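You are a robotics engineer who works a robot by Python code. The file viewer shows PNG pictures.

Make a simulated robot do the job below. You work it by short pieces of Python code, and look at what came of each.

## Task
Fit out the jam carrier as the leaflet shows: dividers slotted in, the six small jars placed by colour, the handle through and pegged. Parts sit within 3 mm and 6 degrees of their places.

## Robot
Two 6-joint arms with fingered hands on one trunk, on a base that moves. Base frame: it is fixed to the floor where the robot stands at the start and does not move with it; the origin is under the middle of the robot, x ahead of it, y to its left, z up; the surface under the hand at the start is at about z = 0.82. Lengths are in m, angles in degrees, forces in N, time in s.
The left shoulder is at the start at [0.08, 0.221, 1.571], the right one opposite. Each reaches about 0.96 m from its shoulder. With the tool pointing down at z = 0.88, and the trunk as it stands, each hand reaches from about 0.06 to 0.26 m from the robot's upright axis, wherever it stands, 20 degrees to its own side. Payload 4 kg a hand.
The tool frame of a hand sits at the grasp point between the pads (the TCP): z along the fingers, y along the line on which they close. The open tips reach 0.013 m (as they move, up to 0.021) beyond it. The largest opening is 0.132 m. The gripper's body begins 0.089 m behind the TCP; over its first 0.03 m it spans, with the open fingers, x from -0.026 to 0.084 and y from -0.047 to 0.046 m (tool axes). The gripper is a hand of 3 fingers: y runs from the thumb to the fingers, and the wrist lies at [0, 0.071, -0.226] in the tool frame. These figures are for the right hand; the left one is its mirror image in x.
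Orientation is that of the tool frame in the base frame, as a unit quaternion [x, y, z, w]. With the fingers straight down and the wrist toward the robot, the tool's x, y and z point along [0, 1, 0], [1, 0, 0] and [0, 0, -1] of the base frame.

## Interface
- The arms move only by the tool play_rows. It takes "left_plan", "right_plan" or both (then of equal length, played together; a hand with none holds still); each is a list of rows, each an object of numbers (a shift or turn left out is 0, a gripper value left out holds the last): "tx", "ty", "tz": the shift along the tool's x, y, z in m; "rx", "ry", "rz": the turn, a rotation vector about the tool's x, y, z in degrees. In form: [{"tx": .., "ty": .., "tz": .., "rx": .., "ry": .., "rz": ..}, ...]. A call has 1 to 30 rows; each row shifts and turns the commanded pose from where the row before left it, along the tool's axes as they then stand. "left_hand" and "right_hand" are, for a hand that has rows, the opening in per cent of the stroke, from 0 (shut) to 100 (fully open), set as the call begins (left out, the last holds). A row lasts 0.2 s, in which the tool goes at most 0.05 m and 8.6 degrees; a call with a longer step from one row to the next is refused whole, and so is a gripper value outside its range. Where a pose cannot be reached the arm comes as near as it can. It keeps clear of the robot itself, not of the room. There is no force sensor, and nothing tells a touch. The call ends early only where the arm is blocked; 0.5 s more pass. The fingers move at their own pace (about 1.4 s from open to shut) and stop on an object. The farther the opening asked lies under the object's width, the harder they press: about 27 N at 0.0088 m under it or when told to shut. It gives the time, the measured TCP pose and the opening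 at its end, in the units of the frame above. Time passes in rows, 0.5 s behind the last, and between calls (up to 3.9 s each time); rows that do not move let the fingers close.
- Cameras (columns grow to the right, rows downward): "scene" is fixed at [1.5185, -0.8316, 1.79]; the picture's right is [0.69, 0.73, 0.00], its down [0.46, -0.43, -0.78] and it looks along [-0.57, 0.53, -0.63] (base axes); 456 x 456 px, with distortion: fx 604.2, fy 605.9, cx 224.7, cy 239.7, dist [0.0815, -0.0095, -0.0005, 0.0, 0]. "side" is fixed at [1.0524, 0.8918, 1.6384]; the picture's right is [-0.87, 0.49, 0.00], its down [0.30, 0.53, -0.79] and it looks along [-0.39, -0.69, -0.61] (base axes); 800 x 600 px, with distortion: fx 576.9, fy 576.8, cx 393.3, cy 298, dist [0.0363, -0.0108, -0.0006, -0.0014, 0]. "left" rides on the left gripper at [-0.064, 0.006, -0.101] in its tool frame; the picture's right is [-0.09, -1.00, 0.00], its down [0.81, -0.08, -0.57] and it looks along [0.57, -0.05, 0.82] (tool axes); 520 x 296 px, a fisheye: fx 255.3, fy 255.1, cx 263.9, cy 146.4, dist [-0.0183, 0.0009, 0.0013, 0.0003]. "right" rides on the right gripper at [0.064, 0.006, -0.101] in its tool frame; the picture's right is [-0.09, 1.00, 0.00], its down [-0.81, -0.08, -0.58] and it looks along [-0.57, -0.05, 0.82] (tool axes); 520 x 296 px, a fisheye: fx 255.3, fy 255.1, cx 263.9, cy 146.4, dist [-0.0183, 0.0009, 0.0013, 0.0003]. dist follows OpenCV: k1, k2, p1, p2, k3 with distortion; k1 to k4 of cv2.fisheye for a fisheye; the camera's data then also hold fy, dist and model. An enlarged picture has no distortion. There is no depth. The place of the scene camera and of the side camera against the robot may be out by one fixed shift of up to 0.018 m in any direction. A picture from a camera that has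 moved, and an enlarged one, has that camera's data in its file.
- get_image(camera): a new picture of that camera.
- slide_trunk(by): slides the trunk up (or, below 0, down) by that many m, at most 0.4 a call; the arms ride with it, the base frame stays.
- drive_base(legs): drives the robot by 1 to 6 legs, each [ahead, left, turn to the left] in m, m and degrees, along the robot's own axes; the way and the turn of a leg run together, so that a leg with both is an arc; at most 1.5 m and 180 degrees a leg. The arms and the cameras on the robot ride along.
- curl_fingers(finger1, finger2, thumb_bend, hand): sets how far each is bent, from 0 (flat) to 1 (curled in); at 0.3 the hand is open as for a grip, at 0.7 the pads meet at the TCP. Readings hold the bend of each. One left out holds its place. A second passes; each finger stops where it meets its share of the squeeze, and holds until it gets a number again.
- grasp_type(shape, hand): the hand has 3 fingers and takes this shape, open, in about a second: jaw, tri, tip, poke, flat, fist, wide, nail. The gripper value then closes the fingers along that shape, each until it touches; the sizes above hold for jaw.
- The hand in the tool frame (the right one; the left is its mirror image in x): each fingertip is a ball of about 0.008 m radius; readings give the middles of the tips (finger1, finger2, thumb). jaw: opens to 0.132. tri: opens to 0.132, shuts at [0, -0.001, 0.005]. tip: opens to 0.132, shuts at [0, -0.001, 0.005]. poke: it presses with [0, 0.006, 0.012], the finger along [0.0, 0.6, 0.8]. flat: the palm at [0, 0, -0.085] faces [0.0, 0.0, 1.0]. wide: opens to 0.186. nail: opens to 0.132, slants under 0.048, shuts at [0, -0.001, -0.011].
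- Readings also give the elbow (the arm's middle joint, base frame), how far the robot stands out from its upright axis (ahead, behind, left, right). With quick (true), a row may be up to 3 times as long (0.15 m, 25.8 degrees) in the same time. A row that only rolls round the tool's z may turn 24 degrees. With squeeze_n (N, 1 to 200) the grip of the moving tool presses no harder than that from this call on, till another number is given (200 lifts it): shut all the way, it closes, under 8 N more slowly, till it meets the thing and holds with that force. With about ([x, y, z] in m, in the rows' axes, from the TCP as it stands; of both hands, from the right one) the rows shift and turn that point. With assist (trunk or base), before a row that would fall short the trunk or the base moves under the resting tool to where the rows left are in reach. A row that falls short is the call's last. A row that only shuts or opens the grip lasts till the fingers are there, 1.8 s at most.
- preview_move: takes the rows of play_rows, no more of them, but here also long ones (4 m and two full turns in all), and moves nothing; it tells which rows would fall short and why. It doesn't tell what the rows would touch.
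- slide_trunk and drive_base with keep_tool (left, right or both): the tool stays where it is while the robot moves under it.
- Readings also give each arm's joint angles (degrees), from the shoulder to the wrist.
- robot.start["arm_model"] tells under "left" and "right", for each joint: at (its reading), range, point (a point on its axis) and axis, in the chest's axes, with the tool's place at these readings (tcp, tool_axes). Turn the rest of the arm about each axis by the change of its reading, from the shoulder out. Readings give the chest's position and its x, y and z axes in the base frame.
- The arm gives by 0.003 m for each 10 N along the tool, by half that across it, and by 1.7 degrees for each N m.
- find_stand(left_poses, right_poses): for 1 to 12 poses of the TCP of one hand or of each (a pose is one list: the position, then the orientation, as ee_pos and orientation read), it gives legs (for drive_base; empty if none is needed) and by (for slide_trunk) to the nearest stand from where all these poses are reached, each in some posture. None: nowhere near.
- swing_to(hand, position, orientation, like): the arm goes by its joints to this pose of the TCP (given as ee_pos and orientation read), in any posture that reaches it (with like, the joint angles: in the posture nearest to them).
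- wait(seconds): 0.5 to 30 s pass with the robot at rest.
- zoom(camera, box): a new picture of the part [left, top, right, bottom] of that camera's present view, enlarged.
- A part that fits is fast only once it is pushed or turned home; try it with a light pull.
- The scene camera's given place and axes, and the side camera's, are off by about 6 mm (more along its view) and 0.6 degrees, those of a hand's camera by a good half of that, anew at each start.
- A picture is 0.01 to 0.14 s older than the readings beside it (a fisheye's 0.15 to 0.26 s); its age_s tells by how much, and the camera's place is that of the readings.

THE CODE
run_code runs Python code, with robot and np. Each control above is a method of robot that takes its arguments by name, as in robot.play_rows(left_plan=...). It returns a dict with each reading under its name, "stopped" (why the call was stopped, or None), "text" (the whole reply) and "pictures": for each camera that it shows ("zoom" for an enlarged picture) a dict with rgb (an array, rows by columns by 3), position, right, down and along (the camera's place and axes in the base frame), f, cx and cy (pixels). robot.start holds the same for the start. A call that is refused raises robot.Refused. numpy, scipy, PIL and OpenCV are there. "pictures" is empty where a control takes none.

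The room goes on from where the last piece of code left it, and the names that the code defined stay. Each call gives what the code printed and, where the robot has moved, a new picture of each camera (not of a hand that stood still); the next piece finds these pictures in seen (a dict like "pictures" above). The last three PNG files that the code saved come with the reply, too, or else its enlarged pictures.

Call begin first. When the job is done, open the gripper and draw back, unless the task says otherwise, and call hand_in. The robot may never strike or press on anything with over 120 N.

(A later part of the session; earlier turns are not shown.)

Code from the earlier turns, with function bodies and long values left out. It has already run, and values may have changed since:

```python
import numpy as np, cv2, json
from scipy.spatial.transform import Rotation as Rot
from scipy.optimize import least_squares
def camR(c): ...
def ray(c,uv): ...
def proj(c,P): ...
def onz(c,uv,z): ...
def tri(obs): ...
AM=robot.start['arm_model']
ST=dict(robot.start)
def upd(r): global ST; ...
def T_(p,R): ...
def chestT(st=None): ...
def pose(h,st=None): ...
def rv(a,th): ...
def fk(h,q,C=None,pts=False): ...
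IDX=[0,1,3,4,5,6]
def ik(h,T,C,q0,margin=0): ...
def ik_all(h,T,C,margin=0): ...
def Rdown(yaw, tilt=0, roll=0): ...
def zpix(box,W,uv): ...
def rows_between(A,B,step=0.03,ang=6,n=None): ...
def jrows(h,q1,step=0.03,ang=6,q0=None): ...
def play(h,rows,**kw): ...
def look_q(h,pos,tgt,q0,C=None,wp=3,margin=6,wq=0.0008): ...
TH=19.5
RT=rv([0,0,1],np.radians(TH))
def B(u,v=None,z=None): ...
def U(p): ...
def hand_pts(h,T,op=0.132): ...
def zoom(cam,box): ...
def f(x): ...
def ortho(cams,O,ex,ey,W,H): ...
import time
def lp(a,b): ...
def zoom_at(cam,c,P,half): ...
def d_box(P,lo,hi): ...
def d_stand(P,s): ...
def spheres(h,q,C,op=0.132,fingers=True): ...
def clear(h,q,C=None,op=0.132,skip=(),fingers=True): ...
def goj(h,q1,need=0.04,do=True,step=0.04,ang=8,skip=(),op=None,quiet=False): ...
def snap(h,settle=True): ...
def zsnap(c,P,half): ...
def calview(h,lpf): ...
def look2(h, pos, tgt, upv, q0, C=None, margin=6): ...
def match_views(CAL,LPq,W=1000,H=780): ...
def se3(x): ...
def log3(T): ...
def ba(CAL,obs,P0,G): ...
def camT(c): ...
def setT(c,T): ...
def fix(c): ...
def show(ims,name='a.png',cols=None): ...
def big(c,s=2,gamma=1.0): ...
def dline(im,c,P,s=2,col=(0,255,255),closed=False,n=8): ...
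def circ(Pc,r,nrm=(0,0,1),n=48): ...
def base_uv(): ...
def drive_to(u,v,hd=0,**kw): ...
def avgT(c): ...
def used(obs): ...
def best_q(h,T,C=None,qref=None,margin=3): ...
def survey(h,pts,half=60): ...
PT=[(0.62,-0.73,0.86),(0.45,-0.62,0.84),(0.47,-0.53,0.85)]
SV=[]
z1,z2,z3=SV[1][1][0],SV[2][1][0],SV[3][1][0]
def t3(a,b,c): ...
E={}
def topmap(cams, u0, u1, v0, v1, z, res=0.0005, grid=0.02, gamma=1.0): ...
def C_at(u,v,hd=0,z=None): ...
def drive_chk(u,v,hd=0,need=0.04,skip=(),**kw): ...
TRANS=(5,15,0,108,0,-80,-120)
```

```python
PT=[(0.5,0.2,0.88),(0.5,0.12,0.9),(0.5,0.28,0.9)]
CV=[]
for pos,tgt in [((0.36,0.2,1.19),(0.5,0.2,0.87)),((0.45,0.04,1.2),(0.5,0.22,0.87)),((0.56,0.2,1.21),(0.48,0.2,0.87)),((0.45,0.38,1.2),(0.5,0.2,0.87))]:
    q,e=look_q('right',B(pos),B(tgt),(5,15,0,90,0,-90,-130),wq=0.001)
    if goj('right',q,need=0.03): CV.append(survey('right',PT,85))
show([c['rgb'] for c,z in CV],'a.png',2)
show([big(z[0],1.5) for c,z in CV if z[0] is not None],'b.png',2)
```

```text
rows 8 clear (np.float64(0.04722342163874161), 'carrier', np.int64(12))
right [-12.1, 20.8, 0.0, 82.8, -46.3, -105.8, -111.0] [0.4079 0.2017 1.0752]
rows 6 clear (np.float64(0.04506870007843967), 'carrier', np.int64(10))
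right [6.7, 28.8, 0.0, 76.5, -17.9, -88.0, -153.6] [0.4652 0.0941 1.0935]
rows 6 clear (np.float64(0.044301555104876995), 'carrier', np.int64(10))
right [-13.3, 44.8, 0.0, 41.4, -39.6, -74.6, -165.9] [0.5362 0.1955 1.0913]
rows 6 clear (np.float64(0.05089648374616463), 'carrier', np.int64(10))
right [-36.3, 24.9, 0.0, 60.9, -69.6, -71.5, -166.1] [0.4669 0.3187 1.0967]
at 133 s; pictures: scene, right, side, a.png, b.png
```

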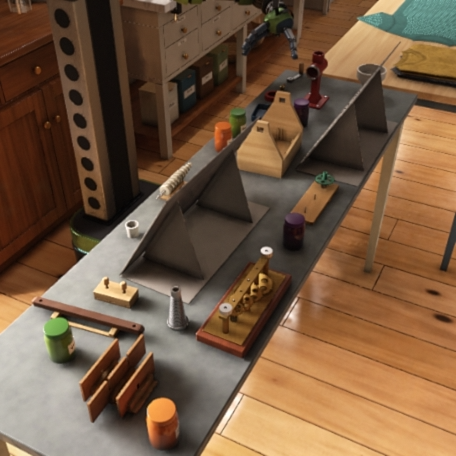

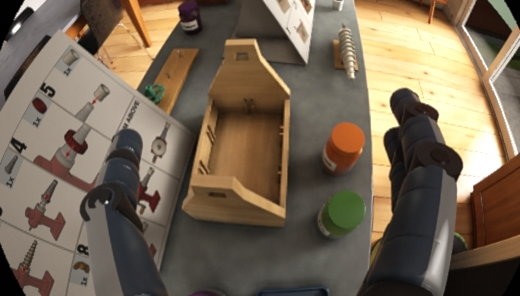

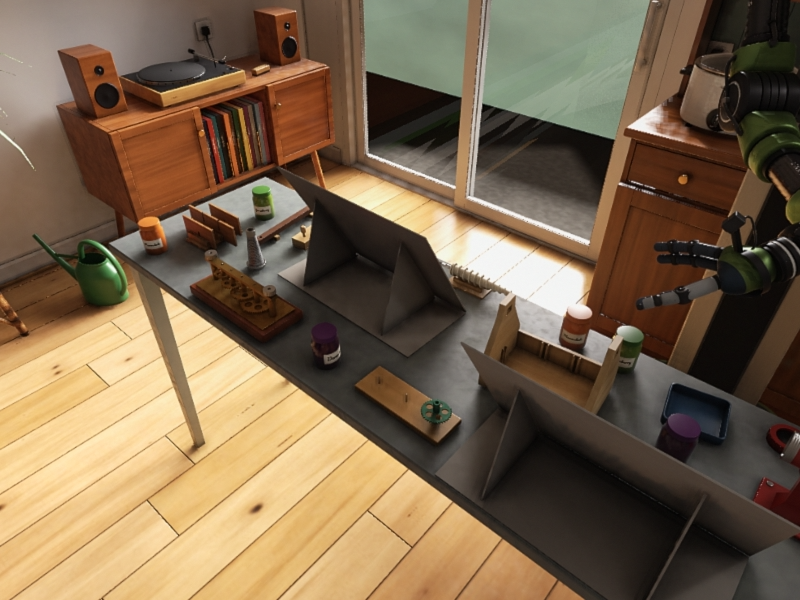

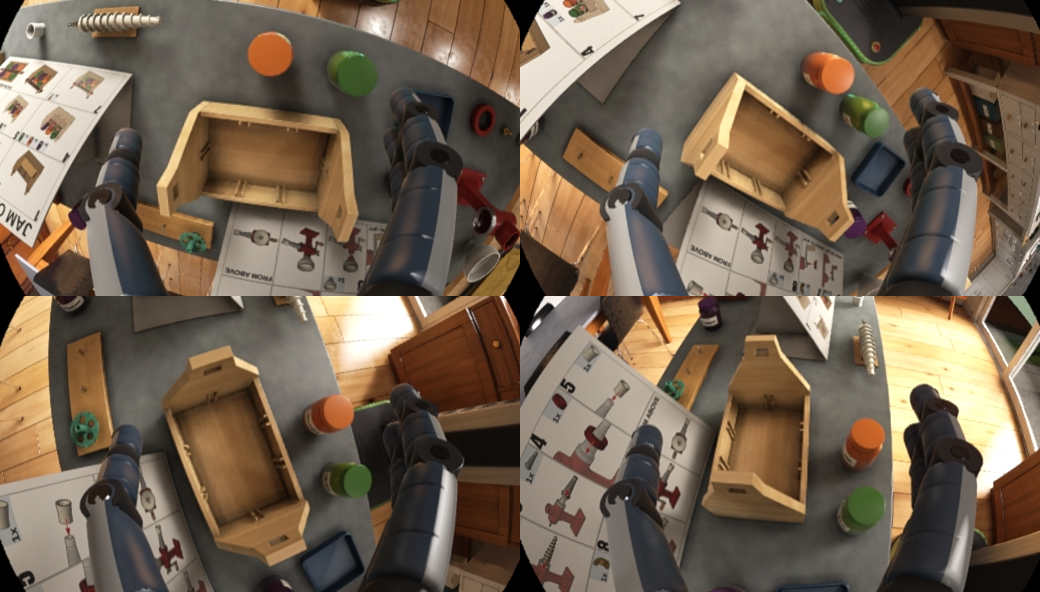

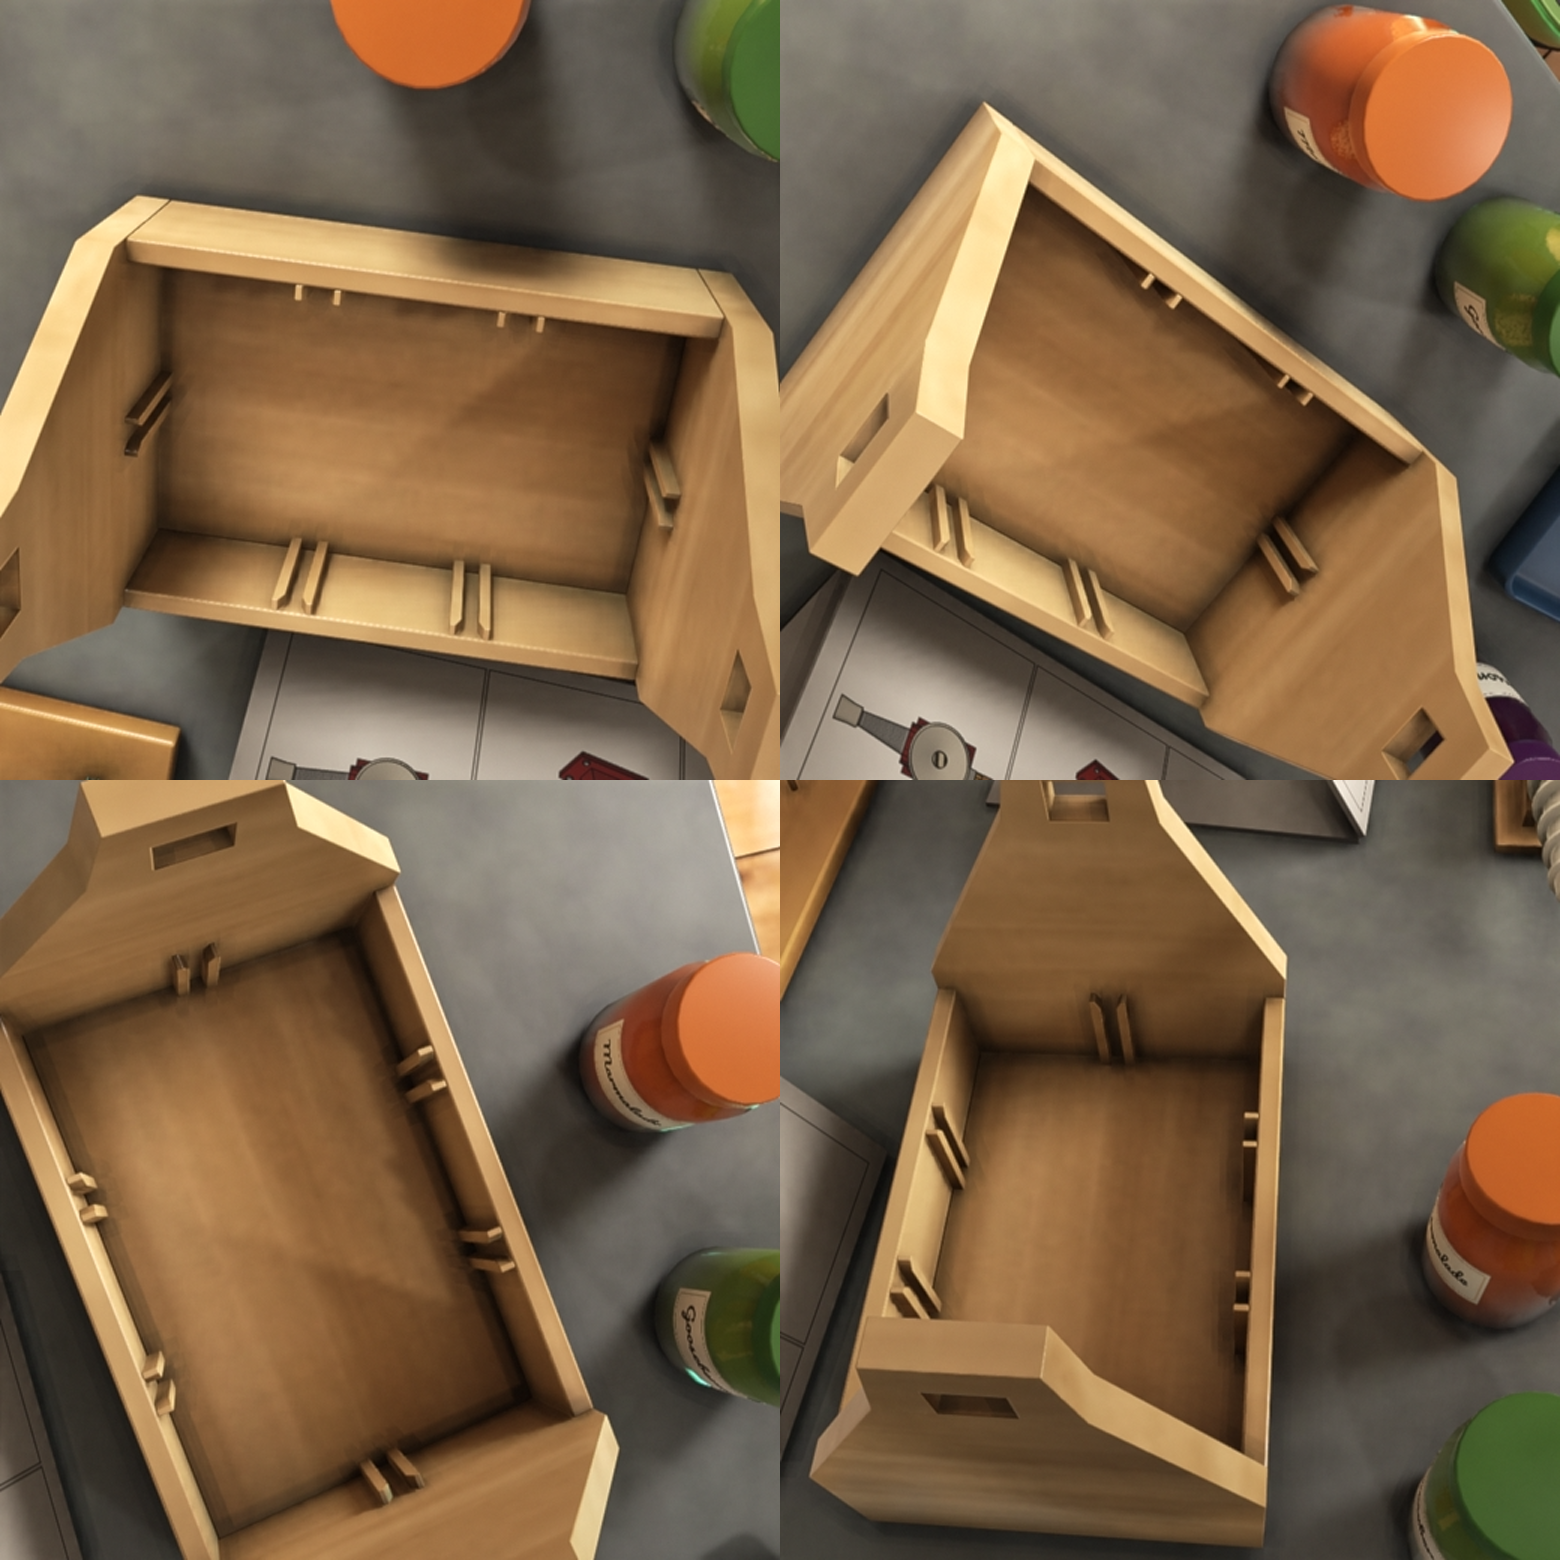

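```python
CN=['cu','cv','yaw','z0','Li','te','Wo','ts','hs','h1','h2','h3','wt','hw','ha','hb','tf']
c0_=dict(cu=0.52,cv=0.2,yaw=0,z0=0.82,Li=0.093,te=0.012,Wo=0.068,ts=0.008,hs=0.055,h1=0.065,h2=0.14,h3=0.165,wt=0.022,hw=0.011,ha=0.135,hb=0.152,tf=0.008)
def carT(p): return T_(B(p['cu'],p['cv'],p['z0']),RT@rv([0,0,1],np.radians(p['yaw'])))
# carrier frame: x across (away from the robot), y along (to the robot's left), z up from the table
def cpt(p,xs,ys,zs):
    ev=lambda s:eval(s,{},p);return (carT(p)@[ev(xs),ev(ys),ev(zs),1])[:3]
OB=[(0,(137,196),'-Wo','-Li-te','0'),(0,(731,273),'-Wo','Li+te','0'),(0,(76,242),'-Wo','-Li-te','h1'),(0,(772,332),'-Wo','Li+te','h1'),
(0,(130,241),'-Wo','-Li','hs'),(0,(722,319),'-Wo','Li','hs'),(0,(130,261),'-Wo+ts','-Li','hs'),(0,(721,336),'-Wo+ts','Li','hs'),
(0,(159,530),'Wo-ts','-Li','tf'),(0,(626,593),'Wo-ts','Li','tf'),(0,(126,590),'Wo-ts','-Li','hs'),(0,(637,664),'Wo-ts','Li','hs'),(0,(124,606),'Wo','-Li','hs'),(0,(636,679),'Wo','Li','hs'),
(2,(101,837),'wt','-Li','h3'),(2,(283,784),'-wt','-Li','h3'),(2,(149,848),'hw','-Li','hb'),(2,(236,824),'-hw','-Li','hb'),(2,(153,870),'hw','-Li','ha'),(2,(234,846),'-hw','-Li','ha'),
(2,(88,891),'wt','-Li','h2'),(2,(298,826),'-wt','-Li','h2'),(2,(400,872),'-Wo','-Li','h1'),(2,(389,839),'-Wo','-Li-te','h1'),(2,(606,1416),'-Wo','Li','h1'),(2,(619,1448),'-Wo','Li+te','h1'),
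(3,(866,1317),'wt','Li','h3'),(3,(1047,1326),'-wt','Li','h3'),(3,(858,1368),'wt','Li+te','h3'),(3,(1043,1377),'-wt','Li+te','h3'),(3,(921,1393),'hw','Li+te','hb'),(3,(1009,1397),'-hw','Li+te','hb'),(3,(934,1414),'hw','Li+te','ha'),(3,(1018,1418),'-hw','Li+te','ha'),
(3,(1089,1421),'-wt','Li+te','h2'),(3,(1265,1506),'-Wo','Li+te','h1'),(3,(1263,1547),'-Wo','Li+te','0'),(3,(810,1476),'Wo','Li+te','h1'),(3,(872,1521),'Wo','Li+te','0'),
(3,(933,971),'Wo','-Li','h1'),(3,(1287,977),'-Wo','-Li','h1'),(3,(1050,820),'hw','-Li','ha'),(3,(1110,821),'-hw','-Li','ha'),(3,(980,1051),'Wo-ts','-Li','tf'),
(1,(985,101),'-Wo','-Li-te','0'),(1,(1003,131),'-Wo','-Li-te','h1'),(1,(1035,157),'-Wo','-Li','h1'),(1,(917,413),'-wt','-Li-te','h3'),(1,(962,437),'-wt','-Li','h3'),(1,(811,551),'wt','-Li-te','h3'),(1,(857,575),'wt','-Li','h3'),
(1,(1435,459),'-Wo','Li','h1'),(1,(1457,478),'-Wo','Li+te','h1'),(1,(1185,631),'Wo-ts','Li','tf'),(1,(1209,695),'Wo-ts','Li','hs')]
offs=[(0,0),(780,0),(0,780),(780,780)]
PRI=np.array([.0004]*3+[.001]*3)
def f(x):
    p=dict(zip(CN,x));cams=[setT(CV[i][1][0],camT(CV[i][1][0])@se3(x[len(CN)+6*i:len(CN)+6*i+6]*PRI)) for i in range(4)]
    r=[(proj(cams[i],cpt(p,*s))-((np.array(uv)-offs[i]+.5)/1.5-.5))/0.8 for i,uv,*s in OB]
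    return np.r_[np.ravel(r),x[len(CN):]]
r=least_squares(f,np.r_[[c0_[k] for k in CN],np.zeros(24)],loss='soft_l1',x_scale=np.r_[[0.001]*2,0.5,[0.001]*(len(CN)-3),np.ones(24)])
CP=dict(zip(CN,r.x));print({k:round(float(v),4) for k,v in CP.items()});print(r.x[len(CN):].reshape(4,6))
e=np.linalg.norm(r.fun[:2*len(OB)].reshape(-1,2),axis=1)*0.8;print(np.round(e,1))
```

```text
{'cu': 0.5306, 'cv': 0.2098, 'yaw': 5.1424, 'z0': 0.8218, 'Li': 0.0922, 'te': 0.0115, 'Wo': 0.0685, 'ts': 0.0069, 'hs': 0.0493, 'h1': 0.0607, 'h2': 0.1351, 'h3': 0.1654, 'wt': 0.02, 'hw': 0.0099, 'ha': 0.1359, 'hb': 0.1504, 'tf': 0.0066}
[[ 0.2447 -0.7197 -1.2742  0.4378  0.2753  0.6144]
 [ 0.057  -0.0628  0.1209 -0.2551 -0.0504 -0.2322]
 [-0.245   0.5953 -0.1376 -0.417  -0.2206 -0.2008]
 [-0.48   -0.4144  1.001  -1.2245 -1.8758  0.1393]]
[ 1.4  0.2  0.9  1.1  3.1  3.   2.5  1.   0.7  1.1  1.2  2.   0.1  0.   1.5  1.2  1.   0.6  0.5  0.5 15.4 17.2  0.5  1.3  0.3  0.7  1.4  1.5  1.4  0.9  0.4
  0.6  2.6  1.6 17.2  1.   0.4  0.2  0.9  1.   2.1  0.4  0.3  2.6  0.5  1.3  0.3  2.   0.6  0.5  0.5  2.2  1.2  1.2  0.9]
at 133 s; pictures: none, as the robot has not moved
```

```python
from scipy.ndimage import map_coordinates
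from scipy.spatial import ConvexHull
def pproj(c,P):
    if c.get('model') is not None: return proj(c,P).reshape(-1,2)
    q=(np.asarray(P).reshape(-1,3)-c['position'])@camR(c);return np.c_[c['f']*q[:,0]/q[:,2]+c['cx'],c.get('fy',c['f'])*q[:,1]/q[:,2]+c['cy']]
def hull(V): return np.unique(np.round(ConvexHull(V).equations,7),axis=0)
def boxV(lo,hi): return np.array([[x,y,z] for x in(lo[0],hi[0]) for y in(lo[1],hi[1]) for z in(lo[2],hi[2])])
def boxE(lo,hi):
    V=boxV(lo,hi);return [(V[i],V[j]) for i in range(8) for j in range(i+1,8) if bin(i^j).count('1')==1]
def tf(T,P): return np.asarray(P,float)@T[:3,:3].T+T[:3,3]
def visible(o,P,solids,eps=0.0003):
    ok=np.ones(len(P),bool);D=P-o
    for Eq in solids:
        a=Eq[:,:3]@o+Eq[:,3]+eps;d=D@Eq[:,:3].T
        with np.errstate(divide='ignore',invalid='ignore'): t=-a/d
        t0=np.where(d<0,t,-np.inf).max(1);t1=np.where(d>0,t,np.inf).min(1)
        ok&=~((t0<t1)&(t0<1)&(t1>0))
    return ok
def finger_mask(c,P,tips):
    # rough: rays that pass near the fingers of the camera's own hand
    if tips is None or c.get('toolf') is None: return np.ones(len(P),bool)
    T=c['toolf'];o=c['position'];D=P-o;L=np.linalg.norm(D,axis=1);D=D/L[:,None];ok=np.ones(len(P),bool)
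    for t in tips:
        t=np.array(t);sg=np.sign(t[1]) if abs(t[1])>0.002 else 1;mid=np.array([t[0],sg*max(abs(t[1])*0.75+0.016,0.03),-0.04]);base=np.array([t[0],sg*0.032,-0.088])
        for a,b,r0,r1 in((t,mid,0.0095,0.015),(mid,base,0.015,0.016)):
            for s in np.linspace(0,1,7):
                Q=tf(T,a+(b-a)*s)-o;al=D@Q;d2=Q@Q-al**2;ok&=~((d2<(r0+(r1-r0)*s)**2)&(al<L))
    return ok
def samples(S,ds=0.003):
    I=[];Tt=[]
    for i,(a,b) in enumerate(S):
        n=max(1,int(np.linalg.norm(b-a)/ds));I+=[i]*n;Tt+=list((np.arange(n)+.5)/n)
    return np.array(I),np.array(Tt)
def edgefit(model,p0,free,cams,ks=(6,4,3,2),prior=None,pose_sd=PRI,thr=5,ds=0.003,verbose=True,occ=None,sig=0.7):
    p=dict(p0);prior=prior or {};sc_={k:(0.3 if k in('yaw','pit','rol') or k[:3] in('yaw','pit','rol') else 0.001) for k in free}
    par=[id(c['raw'].get('parent',c['raw'])) for c in cams];up=list(dict.fromkeys(par));gi=[up.index(a) for a in par];nf=len(free)
    x=np.zeros(nf+6*len(up));ims=[cv2.GaussianBlur(c['rgb'].astype(np.float32),(0,0),0.7) for c in cams];T0=[camT(c) for c in cams]
    def unpack(x):
        q=dict(p0)
        for k,v in zip(free,x): q[k]=p0[k]+v*sc_[k]
        cs=[]
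        for c,T,g in zip(cams,T0,gi):
            d=x[nf+6*g:nf+6*g+6]*pose_sd;N=T.copy();N[:3,3]+=d[:3];N[:3,:3]=Rot.from_rotvec(d[3:]).as_matrix()@N[:3,:3];cs.append(setT(c,N))
        return q,cs
    for k in ks:
        q,cs=unpack(x);S,sol=model(q);S=np.array(S);sol=[hull(V) for V in sol]+(occ or []);I,Tt=samples(S,ds);M=[]
        P=S[I,0]+(S[I,1]-S[I,0])*Tt[:,None];Dn=S[I,1]-S[I,0];Dn/=np.linalg.norm(Dn,axis=1)[:,None]
        for c,im in zip(cs,ims):
            H,W=im.shape[:2];ok=visible(c['position'],P,sol)&(((P-c['position'])@c['along'])>0.02)&finger_mask(c,P,c['raw'].get('parent',c['raw']).get('tips'))
            uv=pproj(c,P);t=pproj(c,P+Dn*0.001)-uv;tl=np.linalg.norm(t,axis=1);t/=np.maximum(tl,1e-9)[:,None];n=np.c_[-t[:,1],t[:,0]]
            ok&=(uv[:,0]>k+3)&(uv[:,0]<W-k-4)&(uv[:,1]>k+3)&(uv[:,1]<H-k-4)&(tl>0.25*c['f']*0.001/np.linalg.norm(P-c['position'],axis=1))
            j=np.where(ok)[0]
            if len(j)==0: M.append((j,np.zeros((0,2)),np.zeros((0,2))));continue
            s=np.arange(-k-1,k+1.01,0.5);G=0
            for w in(-1.5,0,1.5):
                xy=uv[j,None]+n[j,None]*s[None,:,None]+t[j,None]*w
                G=G+np.stack([map_coordinates(im[...,ch],[xy[...,1],xy[...,0]],order=1) for ch in range(3)],-1)/3
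            g=np.linalg.norm(G[:,2:]-G[:,:-2],axis=2);ss=s[1:-1];pk=(g[:,1:-1]>=g[:,2:])&(g[:,1:-1]>=g[:,:-2])
            sco=np.where(pk,g[:,1:-1]*np.exp(-0.5*(ss[1:-1]/(k*0.7))**2),0);b=sco.argmax(1)+1;a=np.arange(len(j));good=(sco.max(1)>0)&(g[a,b]>thr)
            den=g[a,b-1]-2*g[a,b]+g[a,b+1];off=ss[b]+0.25*(g[a,b-1]-g[a,b+1])/np.where(np.abs(den)<1e-6,-1e-6,den)
            M.append((j[good],(uv[j]+n[j]*off[:,None])[good],n[j][good]))
        def f(x):
            q,cs=unpack(x);S=np.array(model(q)[0]);P=S[I,0]+(S[I,1]-S[I,0])*Tt[:,None]
            r=np.concatenate([((pproj(c,P[j])-m)*n).sum(1) for c,(j,m,n) in zip(cs,M) if len(j)])/sig
            r=np.sign(r)*np.sqrt(np.log1p(r**2))*0.6
            return np.r_[r,x[nf:],[x[i]*sc_[k]/prior.get(k,sc_[k]*20) for i,k in enumerate(free)]]
        res=least_squares(f,x,diff_step=None,max_nfev=15,method='lm' if sum(len(m[0]) for m in M)>len(x) else 'trf');x=res.x
    q,cs=unpack(x);npt=sum(len(m[0]) for m in M)
    sd_=np.sqrt(np.diag(np.linalg.inv(res.jac.T@res.jac)))
    if verbose: print('pts',[len(m[0]) for m in M],'med px %.2f'%(np.median(np.sqrt(np.expm1((res.fun[:npt]/0.6)**2)))*sig),{k:(round(float(q[k]),4),round(float(sd_[i]*sc_[k]),4)) for i,k in enumerate(free)})
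    return q,cs
def overlay(model,p,c,s=1.5,gamma=1.0,col=(0,255,255),im=None,occ=None):
    S,sol=model(p);S=np.array(S);sol=[hull(V) for V in sol]+(occ or []);I,Tt=samples(S,0.0012);P=S[I,0]+(S[I,1]-S[I,0])*Tt[:,None]
    ok=visible(c['position'],P,sol)&(((P-c['position'])@c['along'])>0.02);im=big(c,s,gamma) if im is None else im
    for u,v in (pproj(c,P[ok])+.5)*s-.5:
        if 0<=u<im.shape[1] and 0<=v<im.shape[0]: cv2.circle(im,(int(u*16),int(v*16)),9,col,-1,cv2.LINE_AA,4)
    return im
def carrier(p,ribs=True):
    g=type('o',(),p);S=[];sol=[]
    for s in(-1,1):
        prof=[(-g.Wo,0),(-g.Wo,g.h1),(-g.wn,g.h2),(-g.wt,g.h3),(g.wt,g.h3),(g.wn,g.h2),(g.Wo,g.h1),(g.Wo,0)];hole=[(-g.hw,g.ha),(-g.hw,g.hb),(g.hw,g.hb),(g.hw,g.ha)]
        for y in(s*g.Li,s*(g.Li+g.te)):
            for pr in(prof,hole):
                for i in range(len(pr)):
                    a,b=pr[i],pr[(i+1)%len(pr)]
                    if a[1]==0 and b[1]==0: continue
                    if y==s*g.Li and (a[1]==0 or b[1]==0): continue
                    S.append(((a[0],y,a[1]),(b[0],y,b[1])))
        for a in prof[1:-1]: S.append(((a[0],s*g.Li,a[1]),(a[0],s*(g.Li+g.te),a[1])))
        ex=lambda pr:np.array([(a,y,b) for a,b in pr for y in(s*g.Li,s*(g.Li+g.te))])
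        sol+=[ex([prof[0],prof[1],prof[2],prof[5],prof[6],prof[7]]),ex([(-g.wt,g.hb),prof[3],prof[4],(g.wt,g.hb)]),ex([prof[2],prof[3],(-g.hw,g.h3),(-g.hw,g.h2)]),ex([prof[5],prof[4],(g.hw,g.h3),(g.hw,g.h2)]),ex([(-g.wt,g.h2-.002),(g.wt,g.h2-.002),(g.wt,g.ha),(-g.wt,g.ha)])]
        S+=[((s*g.Wo,-g.Li,g.hs),(s*g.Wo,g.Li,g.hs)),((s*(g.Wo-g.ts),-g.Li,g.hs),(s*(g.Wo-g.ts),g.Li,g.hs)),((s*(g.Wo-g.ts),-g.Li,g.tf),(s*(g.Wo-g.ts),g.Li,g.tf)),((s*g.Wo,-g.Li,0),(s*g.Wo,g.Li,0)),((-g.Wo,s*(g.Li+g.te),0),(g.Wo,s*(g.Li+g.te),0)),((-g.Wo+g.ts,s*g.Li,g.tf),(g.Wo-g.ts,s*g.Li,g.tf))]
        sol.append(boxV((s*g.Wo,-g.Li,0),(s*(g.Wo-g.ts),g.Li,g.hs)))
        if ribs:
            for t in(-1,1):
                for yc in(-g.py,g.py):
                    lo=(s*(g.Wo-g.ts),yc+t*g.gw,g.tf);hi=(s*(g.Wo-g.ts-g.rd),yc+t*(g.gw+g.rw),g.rh);sol.append(boxV(lo,hi))
                    S+=[((hi[0],lo[1],g.tf),(hi[0],lo[1],g.rh-0.005)),((hi[0],hi[1],g.tf),(hi[0],hi[1],g.rh)),((lo[0],hi[1],g.rh),(hi[0],hi[1],g.rh))]
                lo=(t*g.gw,s*g.Li,g.tf);hi=(t*(g.gw+g.rw),s*(g.Li-g.rd),g.rh);sol.append(boxV(lo,hi))
                S+=[((lo[0],hi[1],g.tf),(lo[0],hi[1],g.rh-0.005)),((hi[0],hi[1],g.tf),(hi[0],hi[1],g.rh)),((hi[0],lo[1],g.rh),(hi[0],hi[1],g.rh))]
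    sol.append(boxV((-g.Wo,-g.Li,0),(g.Wo,g.Li,g.tf)))
    T=carT(p);return tf(T,S),[tf(T,V) for V in sol]
CP.update(wn=0.022,py=0.0315,gw=0.0035,rw=0.003,rd=0.005,rh=0.043)
OPEN=[[0.012,0.074,0.005],[-0.012,0.074,0.005],[0,-0.075,0.004]]
for c,z in CV+SV: c['raw']['tips']=OPEN
cams=[z for c,zs in CV for z in zs if z is not None]
t=time.time();CP2,cs=edgefit(carrier,CP,list(CP.keys()),cams,ks=(4,3,2));print(time.time()-t)
show([overlay(carrier,CP2,cs[i]) for i in (0,3,6,9)],'a.png',2)
```

```text
pts [822, 571, 621, 855, 645, 675, 698, 478, 558, 873, 618, 702] med px 0.21 {'cu': (0.5305, 0.0002), 'cv': (0.2098, 0.0002), 'yaw': (5.0536, 0.0286), 'z0': (0.8234, 0.0007), 'Li': (0.0921, 0.0001), 'te': (0.0118, 0.0), 'Wo': (0.0683, 0.0001), 'ts': (0.0074, 0.0), 'hs': (0.0495, 0.0002), 'h1': (0.0597, 0.0003), 'h2': (0.1345, 0.0004), 'h3': (0.1644, 0.0004), 'wt': (0.0198, 0.0001), 'hw': (0.0097, 0.0001), 'ha': (0.1345, 0.0003), 'hb': (0.1498, 0.0004), 'tf': (0.0074, 0.0002), 'wn': (0.0258, 0.0001), 'py': (0.0315, 0.0001), 'gw': (0.0031, 0.0), 'rw': (0.004, 0.0), 'rd': (0.0051, 0.0), 'rh': (0.046, 0.0004)}
10.212608814239502
at 133 s; pictures: a.png
```

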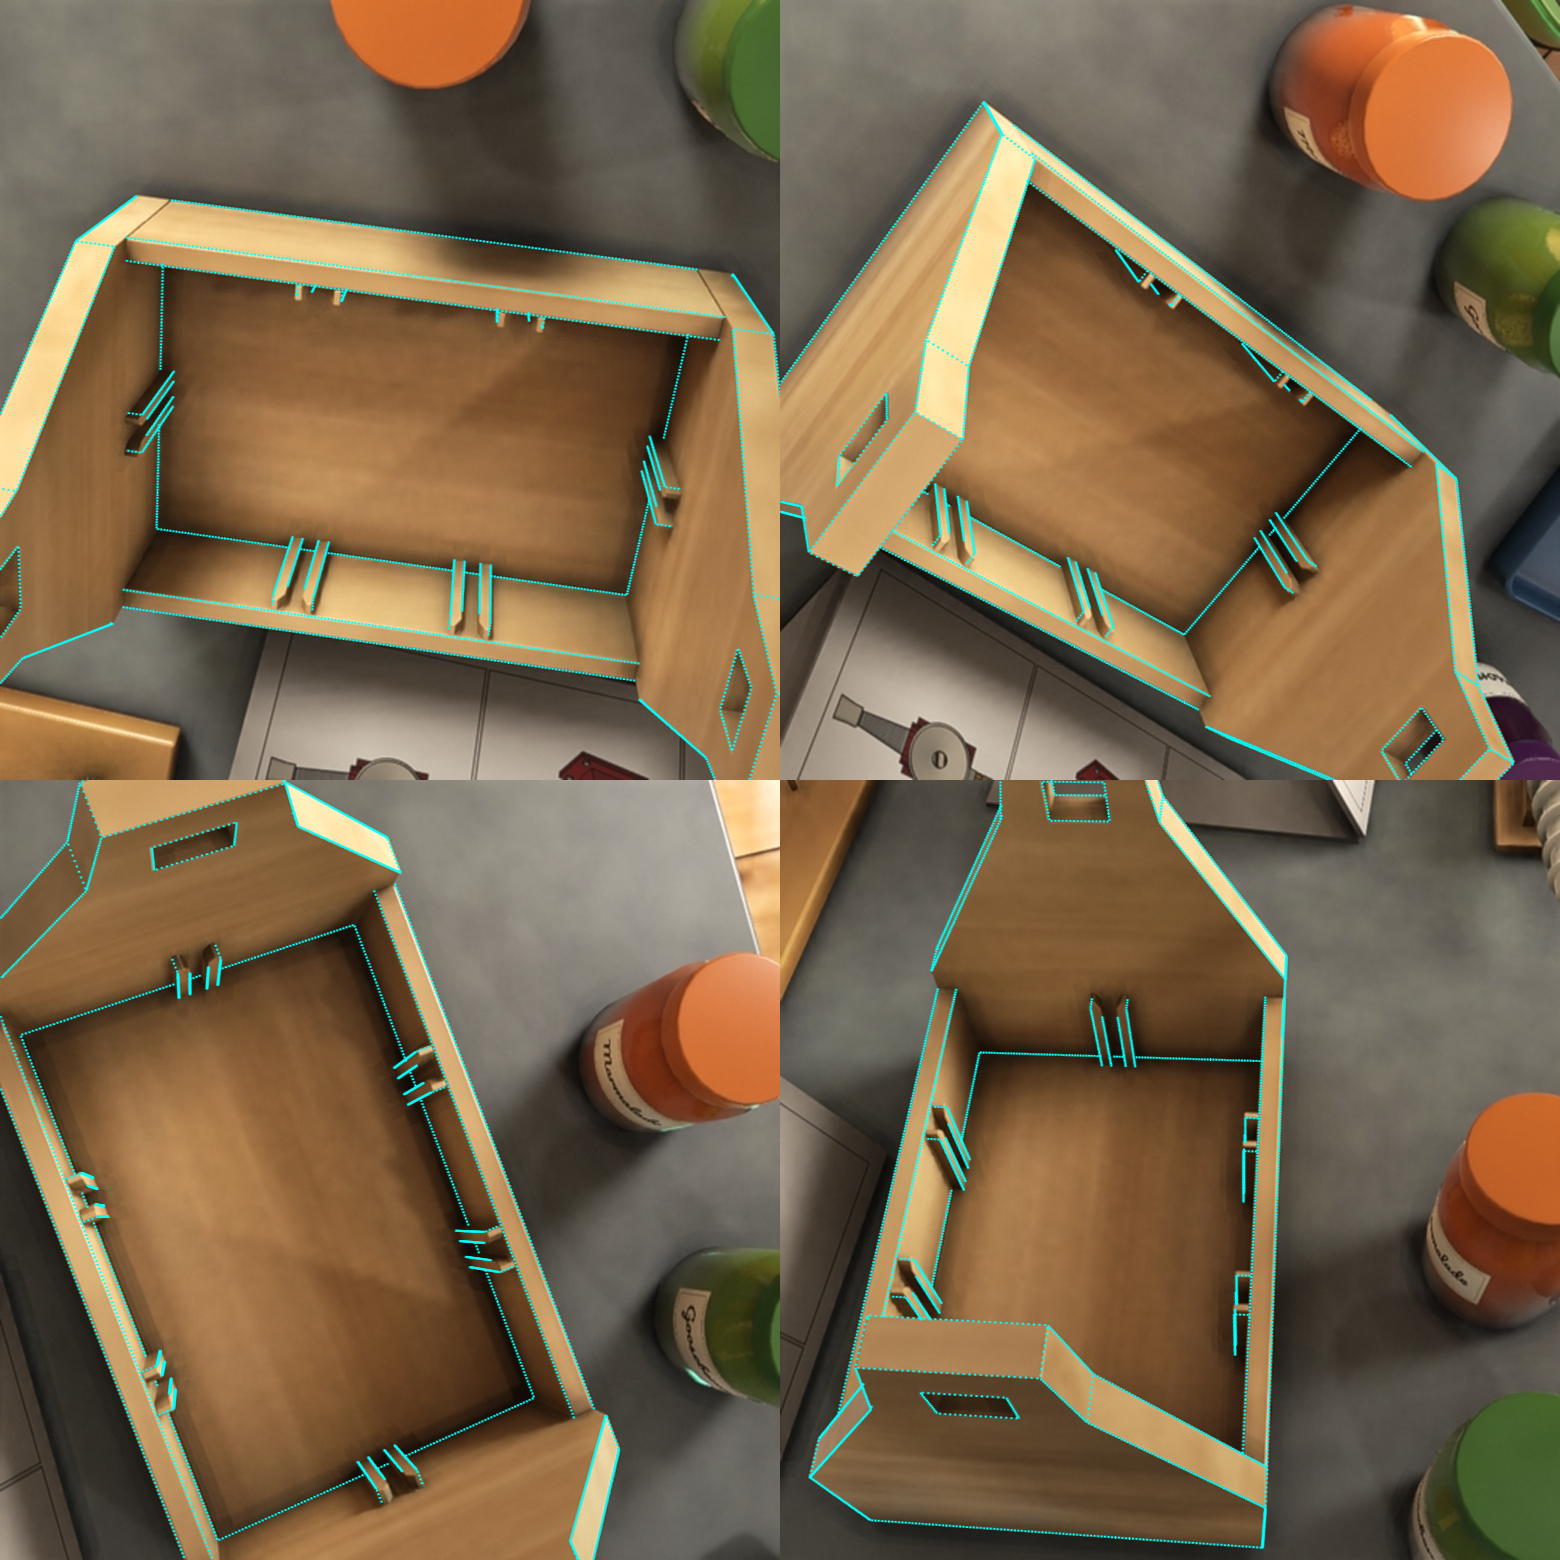

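```python
CP=dict(CP2);Z0=CP['z0']
def divE(p,kind):
    # divider frame: x along its length, y its thickness, z up, origin at the middle of the top edge
    L=p['Ll'] if kind=='L' else p['Ls'];t=p['t']/2;H=p['H'];nw=p['nw'];nd=p['nd'];S=[];sol=[];c=0.0015
    if kind=='L':
        xs=[-L,-p['py']-nw,-p['py']+nw,p['py']-nw,p['py']+nw,L]
        for y in(-t,t):
            for i in(0,2,4): S.append(((xs[i]+c,y,0),(xs[i+1]-c,y,0)))
            for i in(1,2,3,4): S.append(((xs[i],y,-c),(xs[i],y,-nd)))
            for i in(1,3): S.append(((xs[i],y,-nd),(xs[i+1],y,-nd)))
            S.append(((-L+c,y,-H),(L-c,y,-H)))
        for i in(0,2,4): sol.append(boxV((xs[i],-t,-H),(xs[i+1],t,0)))
        for i in(1,2,3,4): S.append(((xs[i],-t,0),(xs[i],t,0)))
        sol.append(boxV((-L,-t,-H),(L,t,-nd)))
    else:
        for y in(-t,t):
            S+=[((-L+c,y,0),(L-c,y,0)),((-L+c,y,-H),(-nw-c,y,-H)),((nw+c,y,-H),(L-c,y,-H)),((-nw,y,-H+c),(-nw,y,-H+nd)),((nw,y,-H+c),(nw,y,-H+nd)),((-nw,y,-H+nd),(nw,y,-H+nd))]
        sol+=[boxV((-L,-t,-H),(-nw,t,0)),boxV((nw,-t,-H),(L,t,0)),boxV((-L,-t,-H+nd),(L,t,0))]
    for x in(-L,L):
        S+=[((x,y,-c),(x,y,-H+c)) for y in(-t,t)]+[((x,-t,0),(x,t,0)),((x,-t,-H),(x,t,-H))]
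    return np.array(S,float),sol
def rackT(p,k): return T_(B(p['u'+k],p['v'+k],p['zt']),RT@rv([0,0,1],np.radians(90+p['yaw'+k]))@rv([1,0,0],np.radians(p['rol'+k])))
def rackmodel(p,which='LNF'):
    S=[];sol=[]
    for k in which:
        s,so=divE(p,'L' if k=='L' else 'S');T=rackT(p,k);S+=list(tf(T,s));sol+=[tf(T,V) for V in so]
        sol.append(tf(T,boxV((-0.04,-0.012,-0.06),(0.04,0.012,-0.029))))
    return S,sol
DP=dict(Ll=0.091,Ls=0.059,t=0.005,H=0.05,nw=0.0033,nd=0.025,py=0.0315,zt=0.879,uL=0.62,vL=-0.7119,uN=0.5799,vN=-0.7131,uF=0.6592,vF=-0.7109,yawL=1.7,yawN=1.7,yawF=1.7,rolL=0,rolN=0,rolF=0)
cams=[zs[0] for c,zs in SV]
DP,cs=edgefit(rackmodel,DP,list(DP.keys()),cams,ks=(5,3,2,2),ds=0.002)
show([overlay(rackmodel,DP,c) for c in cs],'a.png',2)
def margin(h,q):
    m=AM[h];r=np.array(m['range'])[IDX];x=np.array(q)[IDX];d=np.minimum(x-r[:,0],r[:,1]-x);d[2]=min(x[2]-12,r[2,1]-x[2]);return min(d.min(),abs(x[4])-8)
def stands(h,Ts,seeds,us,vs,zs,hds=(0,),top=5,skip=(),op=0.06):
    out=[]
    for hd in hds:
     for u in us:
      for v in vs:
        for z in zs:
            C=C_at(u,v,hd,z)
            for s in seeds:
                q=np.array(s,float);m=1e9;Q=[]
                for T in Ts:
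                    q,e=ikf(h,T,C,q)
                    if e>2e-3: m=-1;break
                    m=min(m,margin(h,q));Q.append(q)
                if m>0: out.append((m,u,v,hd,z,Q))
    out.sort(key=lambda a:-a[0])
    for m,u,v,hd,z,Q in out[:top]: print('m%.0f'%m,u,v,hd,z,[np.round(q).astype(int).tolist() for q in (Q[0],Q[-1])])
    return out
def ikf(h,T,C,q0,it=25):
    m=AM[h];q=np.array(q0,float);r=np.array(m['range']);A=np.array(m['axis'],float);Pp=np.array(m['point'],float);F0=T_(m['tcp'],Rot.from_matrix(np.array(m['tool_axes']).T).as_matrix())
    for _ in range(it):
        M=C.copy();ax=[];pt=[]
        for i in IDX:
            a=A[i]/np.linalg.norm(A[i]);ax.append(M[:3,:3]@a);pt.append(M[:3,:3]@Pp[i]+M[:3,3]);R=rv(a,np.radians(q[i]-m['at'][i]));M=M@T_(Pp[i]-R@Pp[i],R)
        F=M@F0;ax=np.array(ax);J=np.r_[5*np.cross(ax,F[:3,3]-np.array(pt)).T,ax.T]
        e=np.r_[5*(T[:3,3]-F[:3,3]),cv2.Rodrigues(T[:3,:3]@F[:3,:3].T)[0].ravel()];n=np.linalg.norm(e)
        if n<2e-4: break
        d=np.degrees(J.T@np.linalg.solve(J@J.T+1e-3*min(1,n*10)*np.eye(6),e));d*=min(1,30/np.abs(d).max())
        q[IDX]=np.clip(q[IDX]+d,r[IDX,0],r[IDX,1])
    return q,n
def TD(u,v,z,psi,tilt=0,roll=0): return T_(B(u,v,z),Rdown(psi+TH,tilt,roll))
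SEEDS=[(0,30,0,70,0,-70,140),(0,30,0,70,0,-70,-140),(0,40,0,30,0,-100,0)]
t=time.time()
print('pick');o=stands('right',[TD(0.62,-0.712,z,181.7) for z in(1.0,0.875)],SEEDS[:2],(-0.05,-0.15),(-0.9,-0.8,-0.7,-0.3,-0.2,-0.1),(1.2,1.3,1.4))
print('place');o=stands('right',[TD(0.53,0.21,z,185) for z in(1.06,0.875)],SEEDS[:2],(-0.05,-0.15),(0.0,0.1,0.2,0.6,0.7,0.8),(1.2,1.3,1.4))
print(time.time()-t)
```

```text
pts [471, 718, 694, 668] med px 0.14 {'Ll': (0.0915, 0.0002), 'Ls': (0.0598, 0.0001), 't': (0.0045, 0.0), 'H': (0.055, 0.0002), 'nw': (0.0031, 0.0), 'nd': (0.028, 0.0003), 'py': (0.0315, 0.0001), 'zt': (0.88, 0.0006), 'uL': (0.6201, 0.0003), 'vL': (-0.7122, 0.0003), 'uN': (0.5801, 0.0003), 'vN': (-0.7134, 0.0003), 'uF': (0.6601, 0.0004), 'vF': (-0.7111, 0.0003), 'yawL': (1.6294, 0.0372), 'yawN': (1.6796, 0.0479), 'yawF': (1.6818, 0.051), 'rolL': (0.2672, 0.0849), 'rolN': (0.4736, 0.1107), 'rolF': (0.212, 0.1402)}
pick
m27 -0.05 -0.1 0 1.3 [[37, 55, 0, 60, 24, -82, 145], [37, 50, 0, 48, 26, -67, 138]]
m25 -0.05 -0.9 0 1.3 [[-38, 56, 0, 57, -22, -80, -147], [-38, 52, 0, 45, -25, -65, -140]]
m23 -0.05 -0.1 0 1.2 [[37, 63, 0, 61, 24, -91, 149], [37, 53, 0, 58, 24, -80, 144]]
m22 -0.05 -0.9 0 1.2 [[-38, 64, 0, 59, -22, -89, -150], [-38, 55, 0, 56, -23, -77, -146]]
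m22 -0.05 -0.2 0 1.4 [[29, 39, 0, 72, 20, -77, 150], [29, 37, 0, 55, 23, -59, 143]]
place
m26 -0.05 0.0 0 1.4 [[-44, 44, 0, 74, -24, -86, -146], [-45, 39, 0, 53, -28, -61, -134]]
m25 -0.15 0.8 0 1.3 [[35, 59, 0, 62, 25, -89, 147], [35, 49, 0, 49, 26, -68, 137]]
m23 -0.05 0.8 0 1.4 [[41, 39, 0, 84, 28, -92, 143], [41, 32, 0, 64, 30, -69, 130]]
m20 -0.15 0.7 0 1.4 [[27, 43, 0, 76, 20, -84, 152], [27, 37, 0, 55, 24, -59, 141]]
m20 -0.15 0.0 0 1.3 [[-39, 65, 0, 50, -21, -81, -150], [-39, 58, 0, 32, -25, -58, -139]]
2.5099639892578125
at 133 s; pictures: a.png
```

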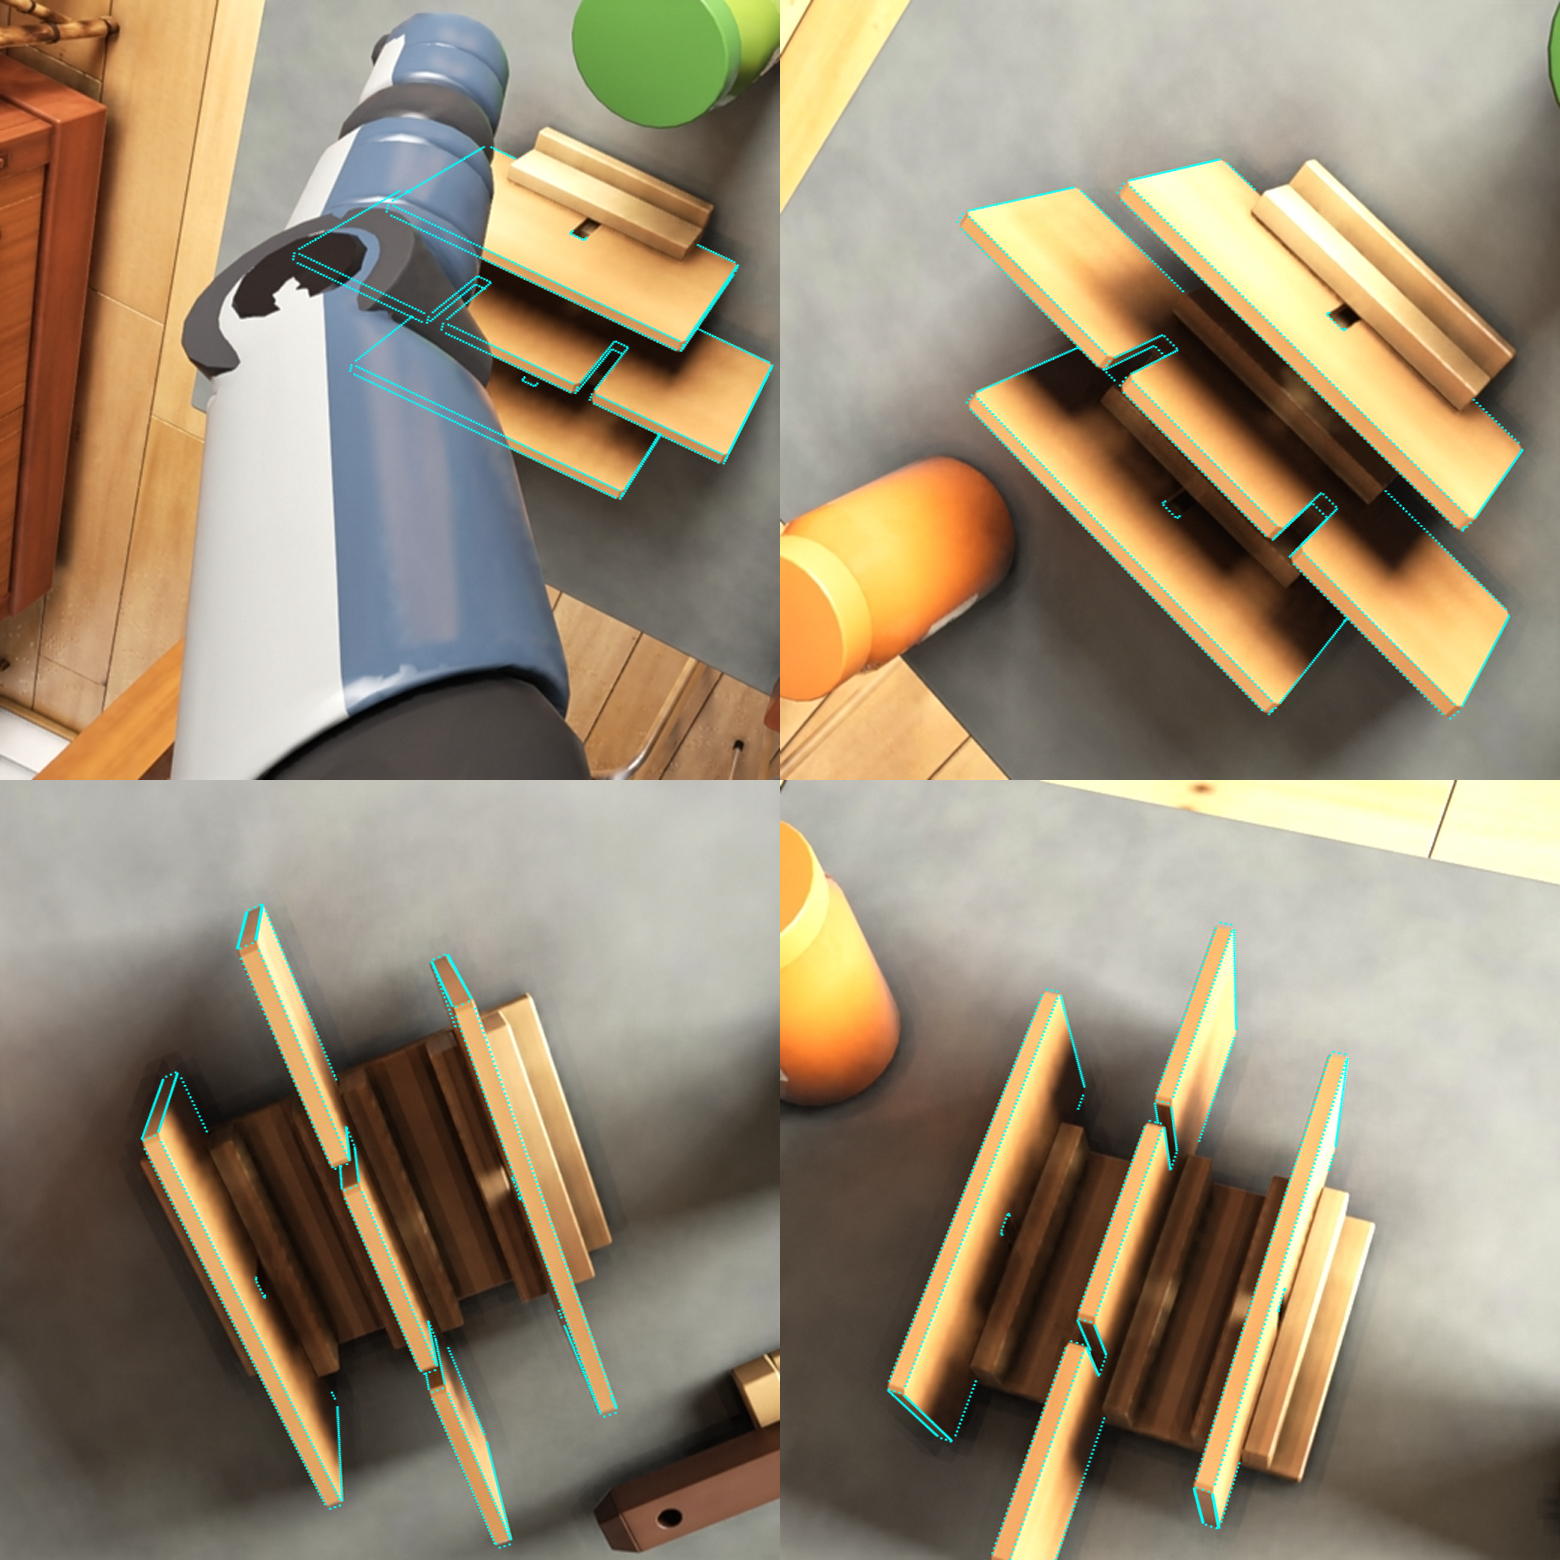

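```python
def fsnap(name):
    r=robot.get_image(camera=name);c=r['pictures'][name];c['cam']=name;c['tool']=None;return c
def both(p):
    a,b=carrier(CP,False);c_,d=rackmodel(DP);return list(a)+list(c_),b+d
FC={}
for name,half in(('scene',50),('side',85)):
    c=fsnap(name);FC[name]=[zsnap(c,B(0.53,0.21,0.9),half),zsnap(c,B(0.62,-0.712,0.86),half*(1.2 if name=='scene' else 0.6))]
show([overlay(both,{},fix(z),800/z['rgb'].shape[1]) for n in FC for z in FC[n]],'a.png',2)
```

```text
at 133 s; pictures: a.png
```

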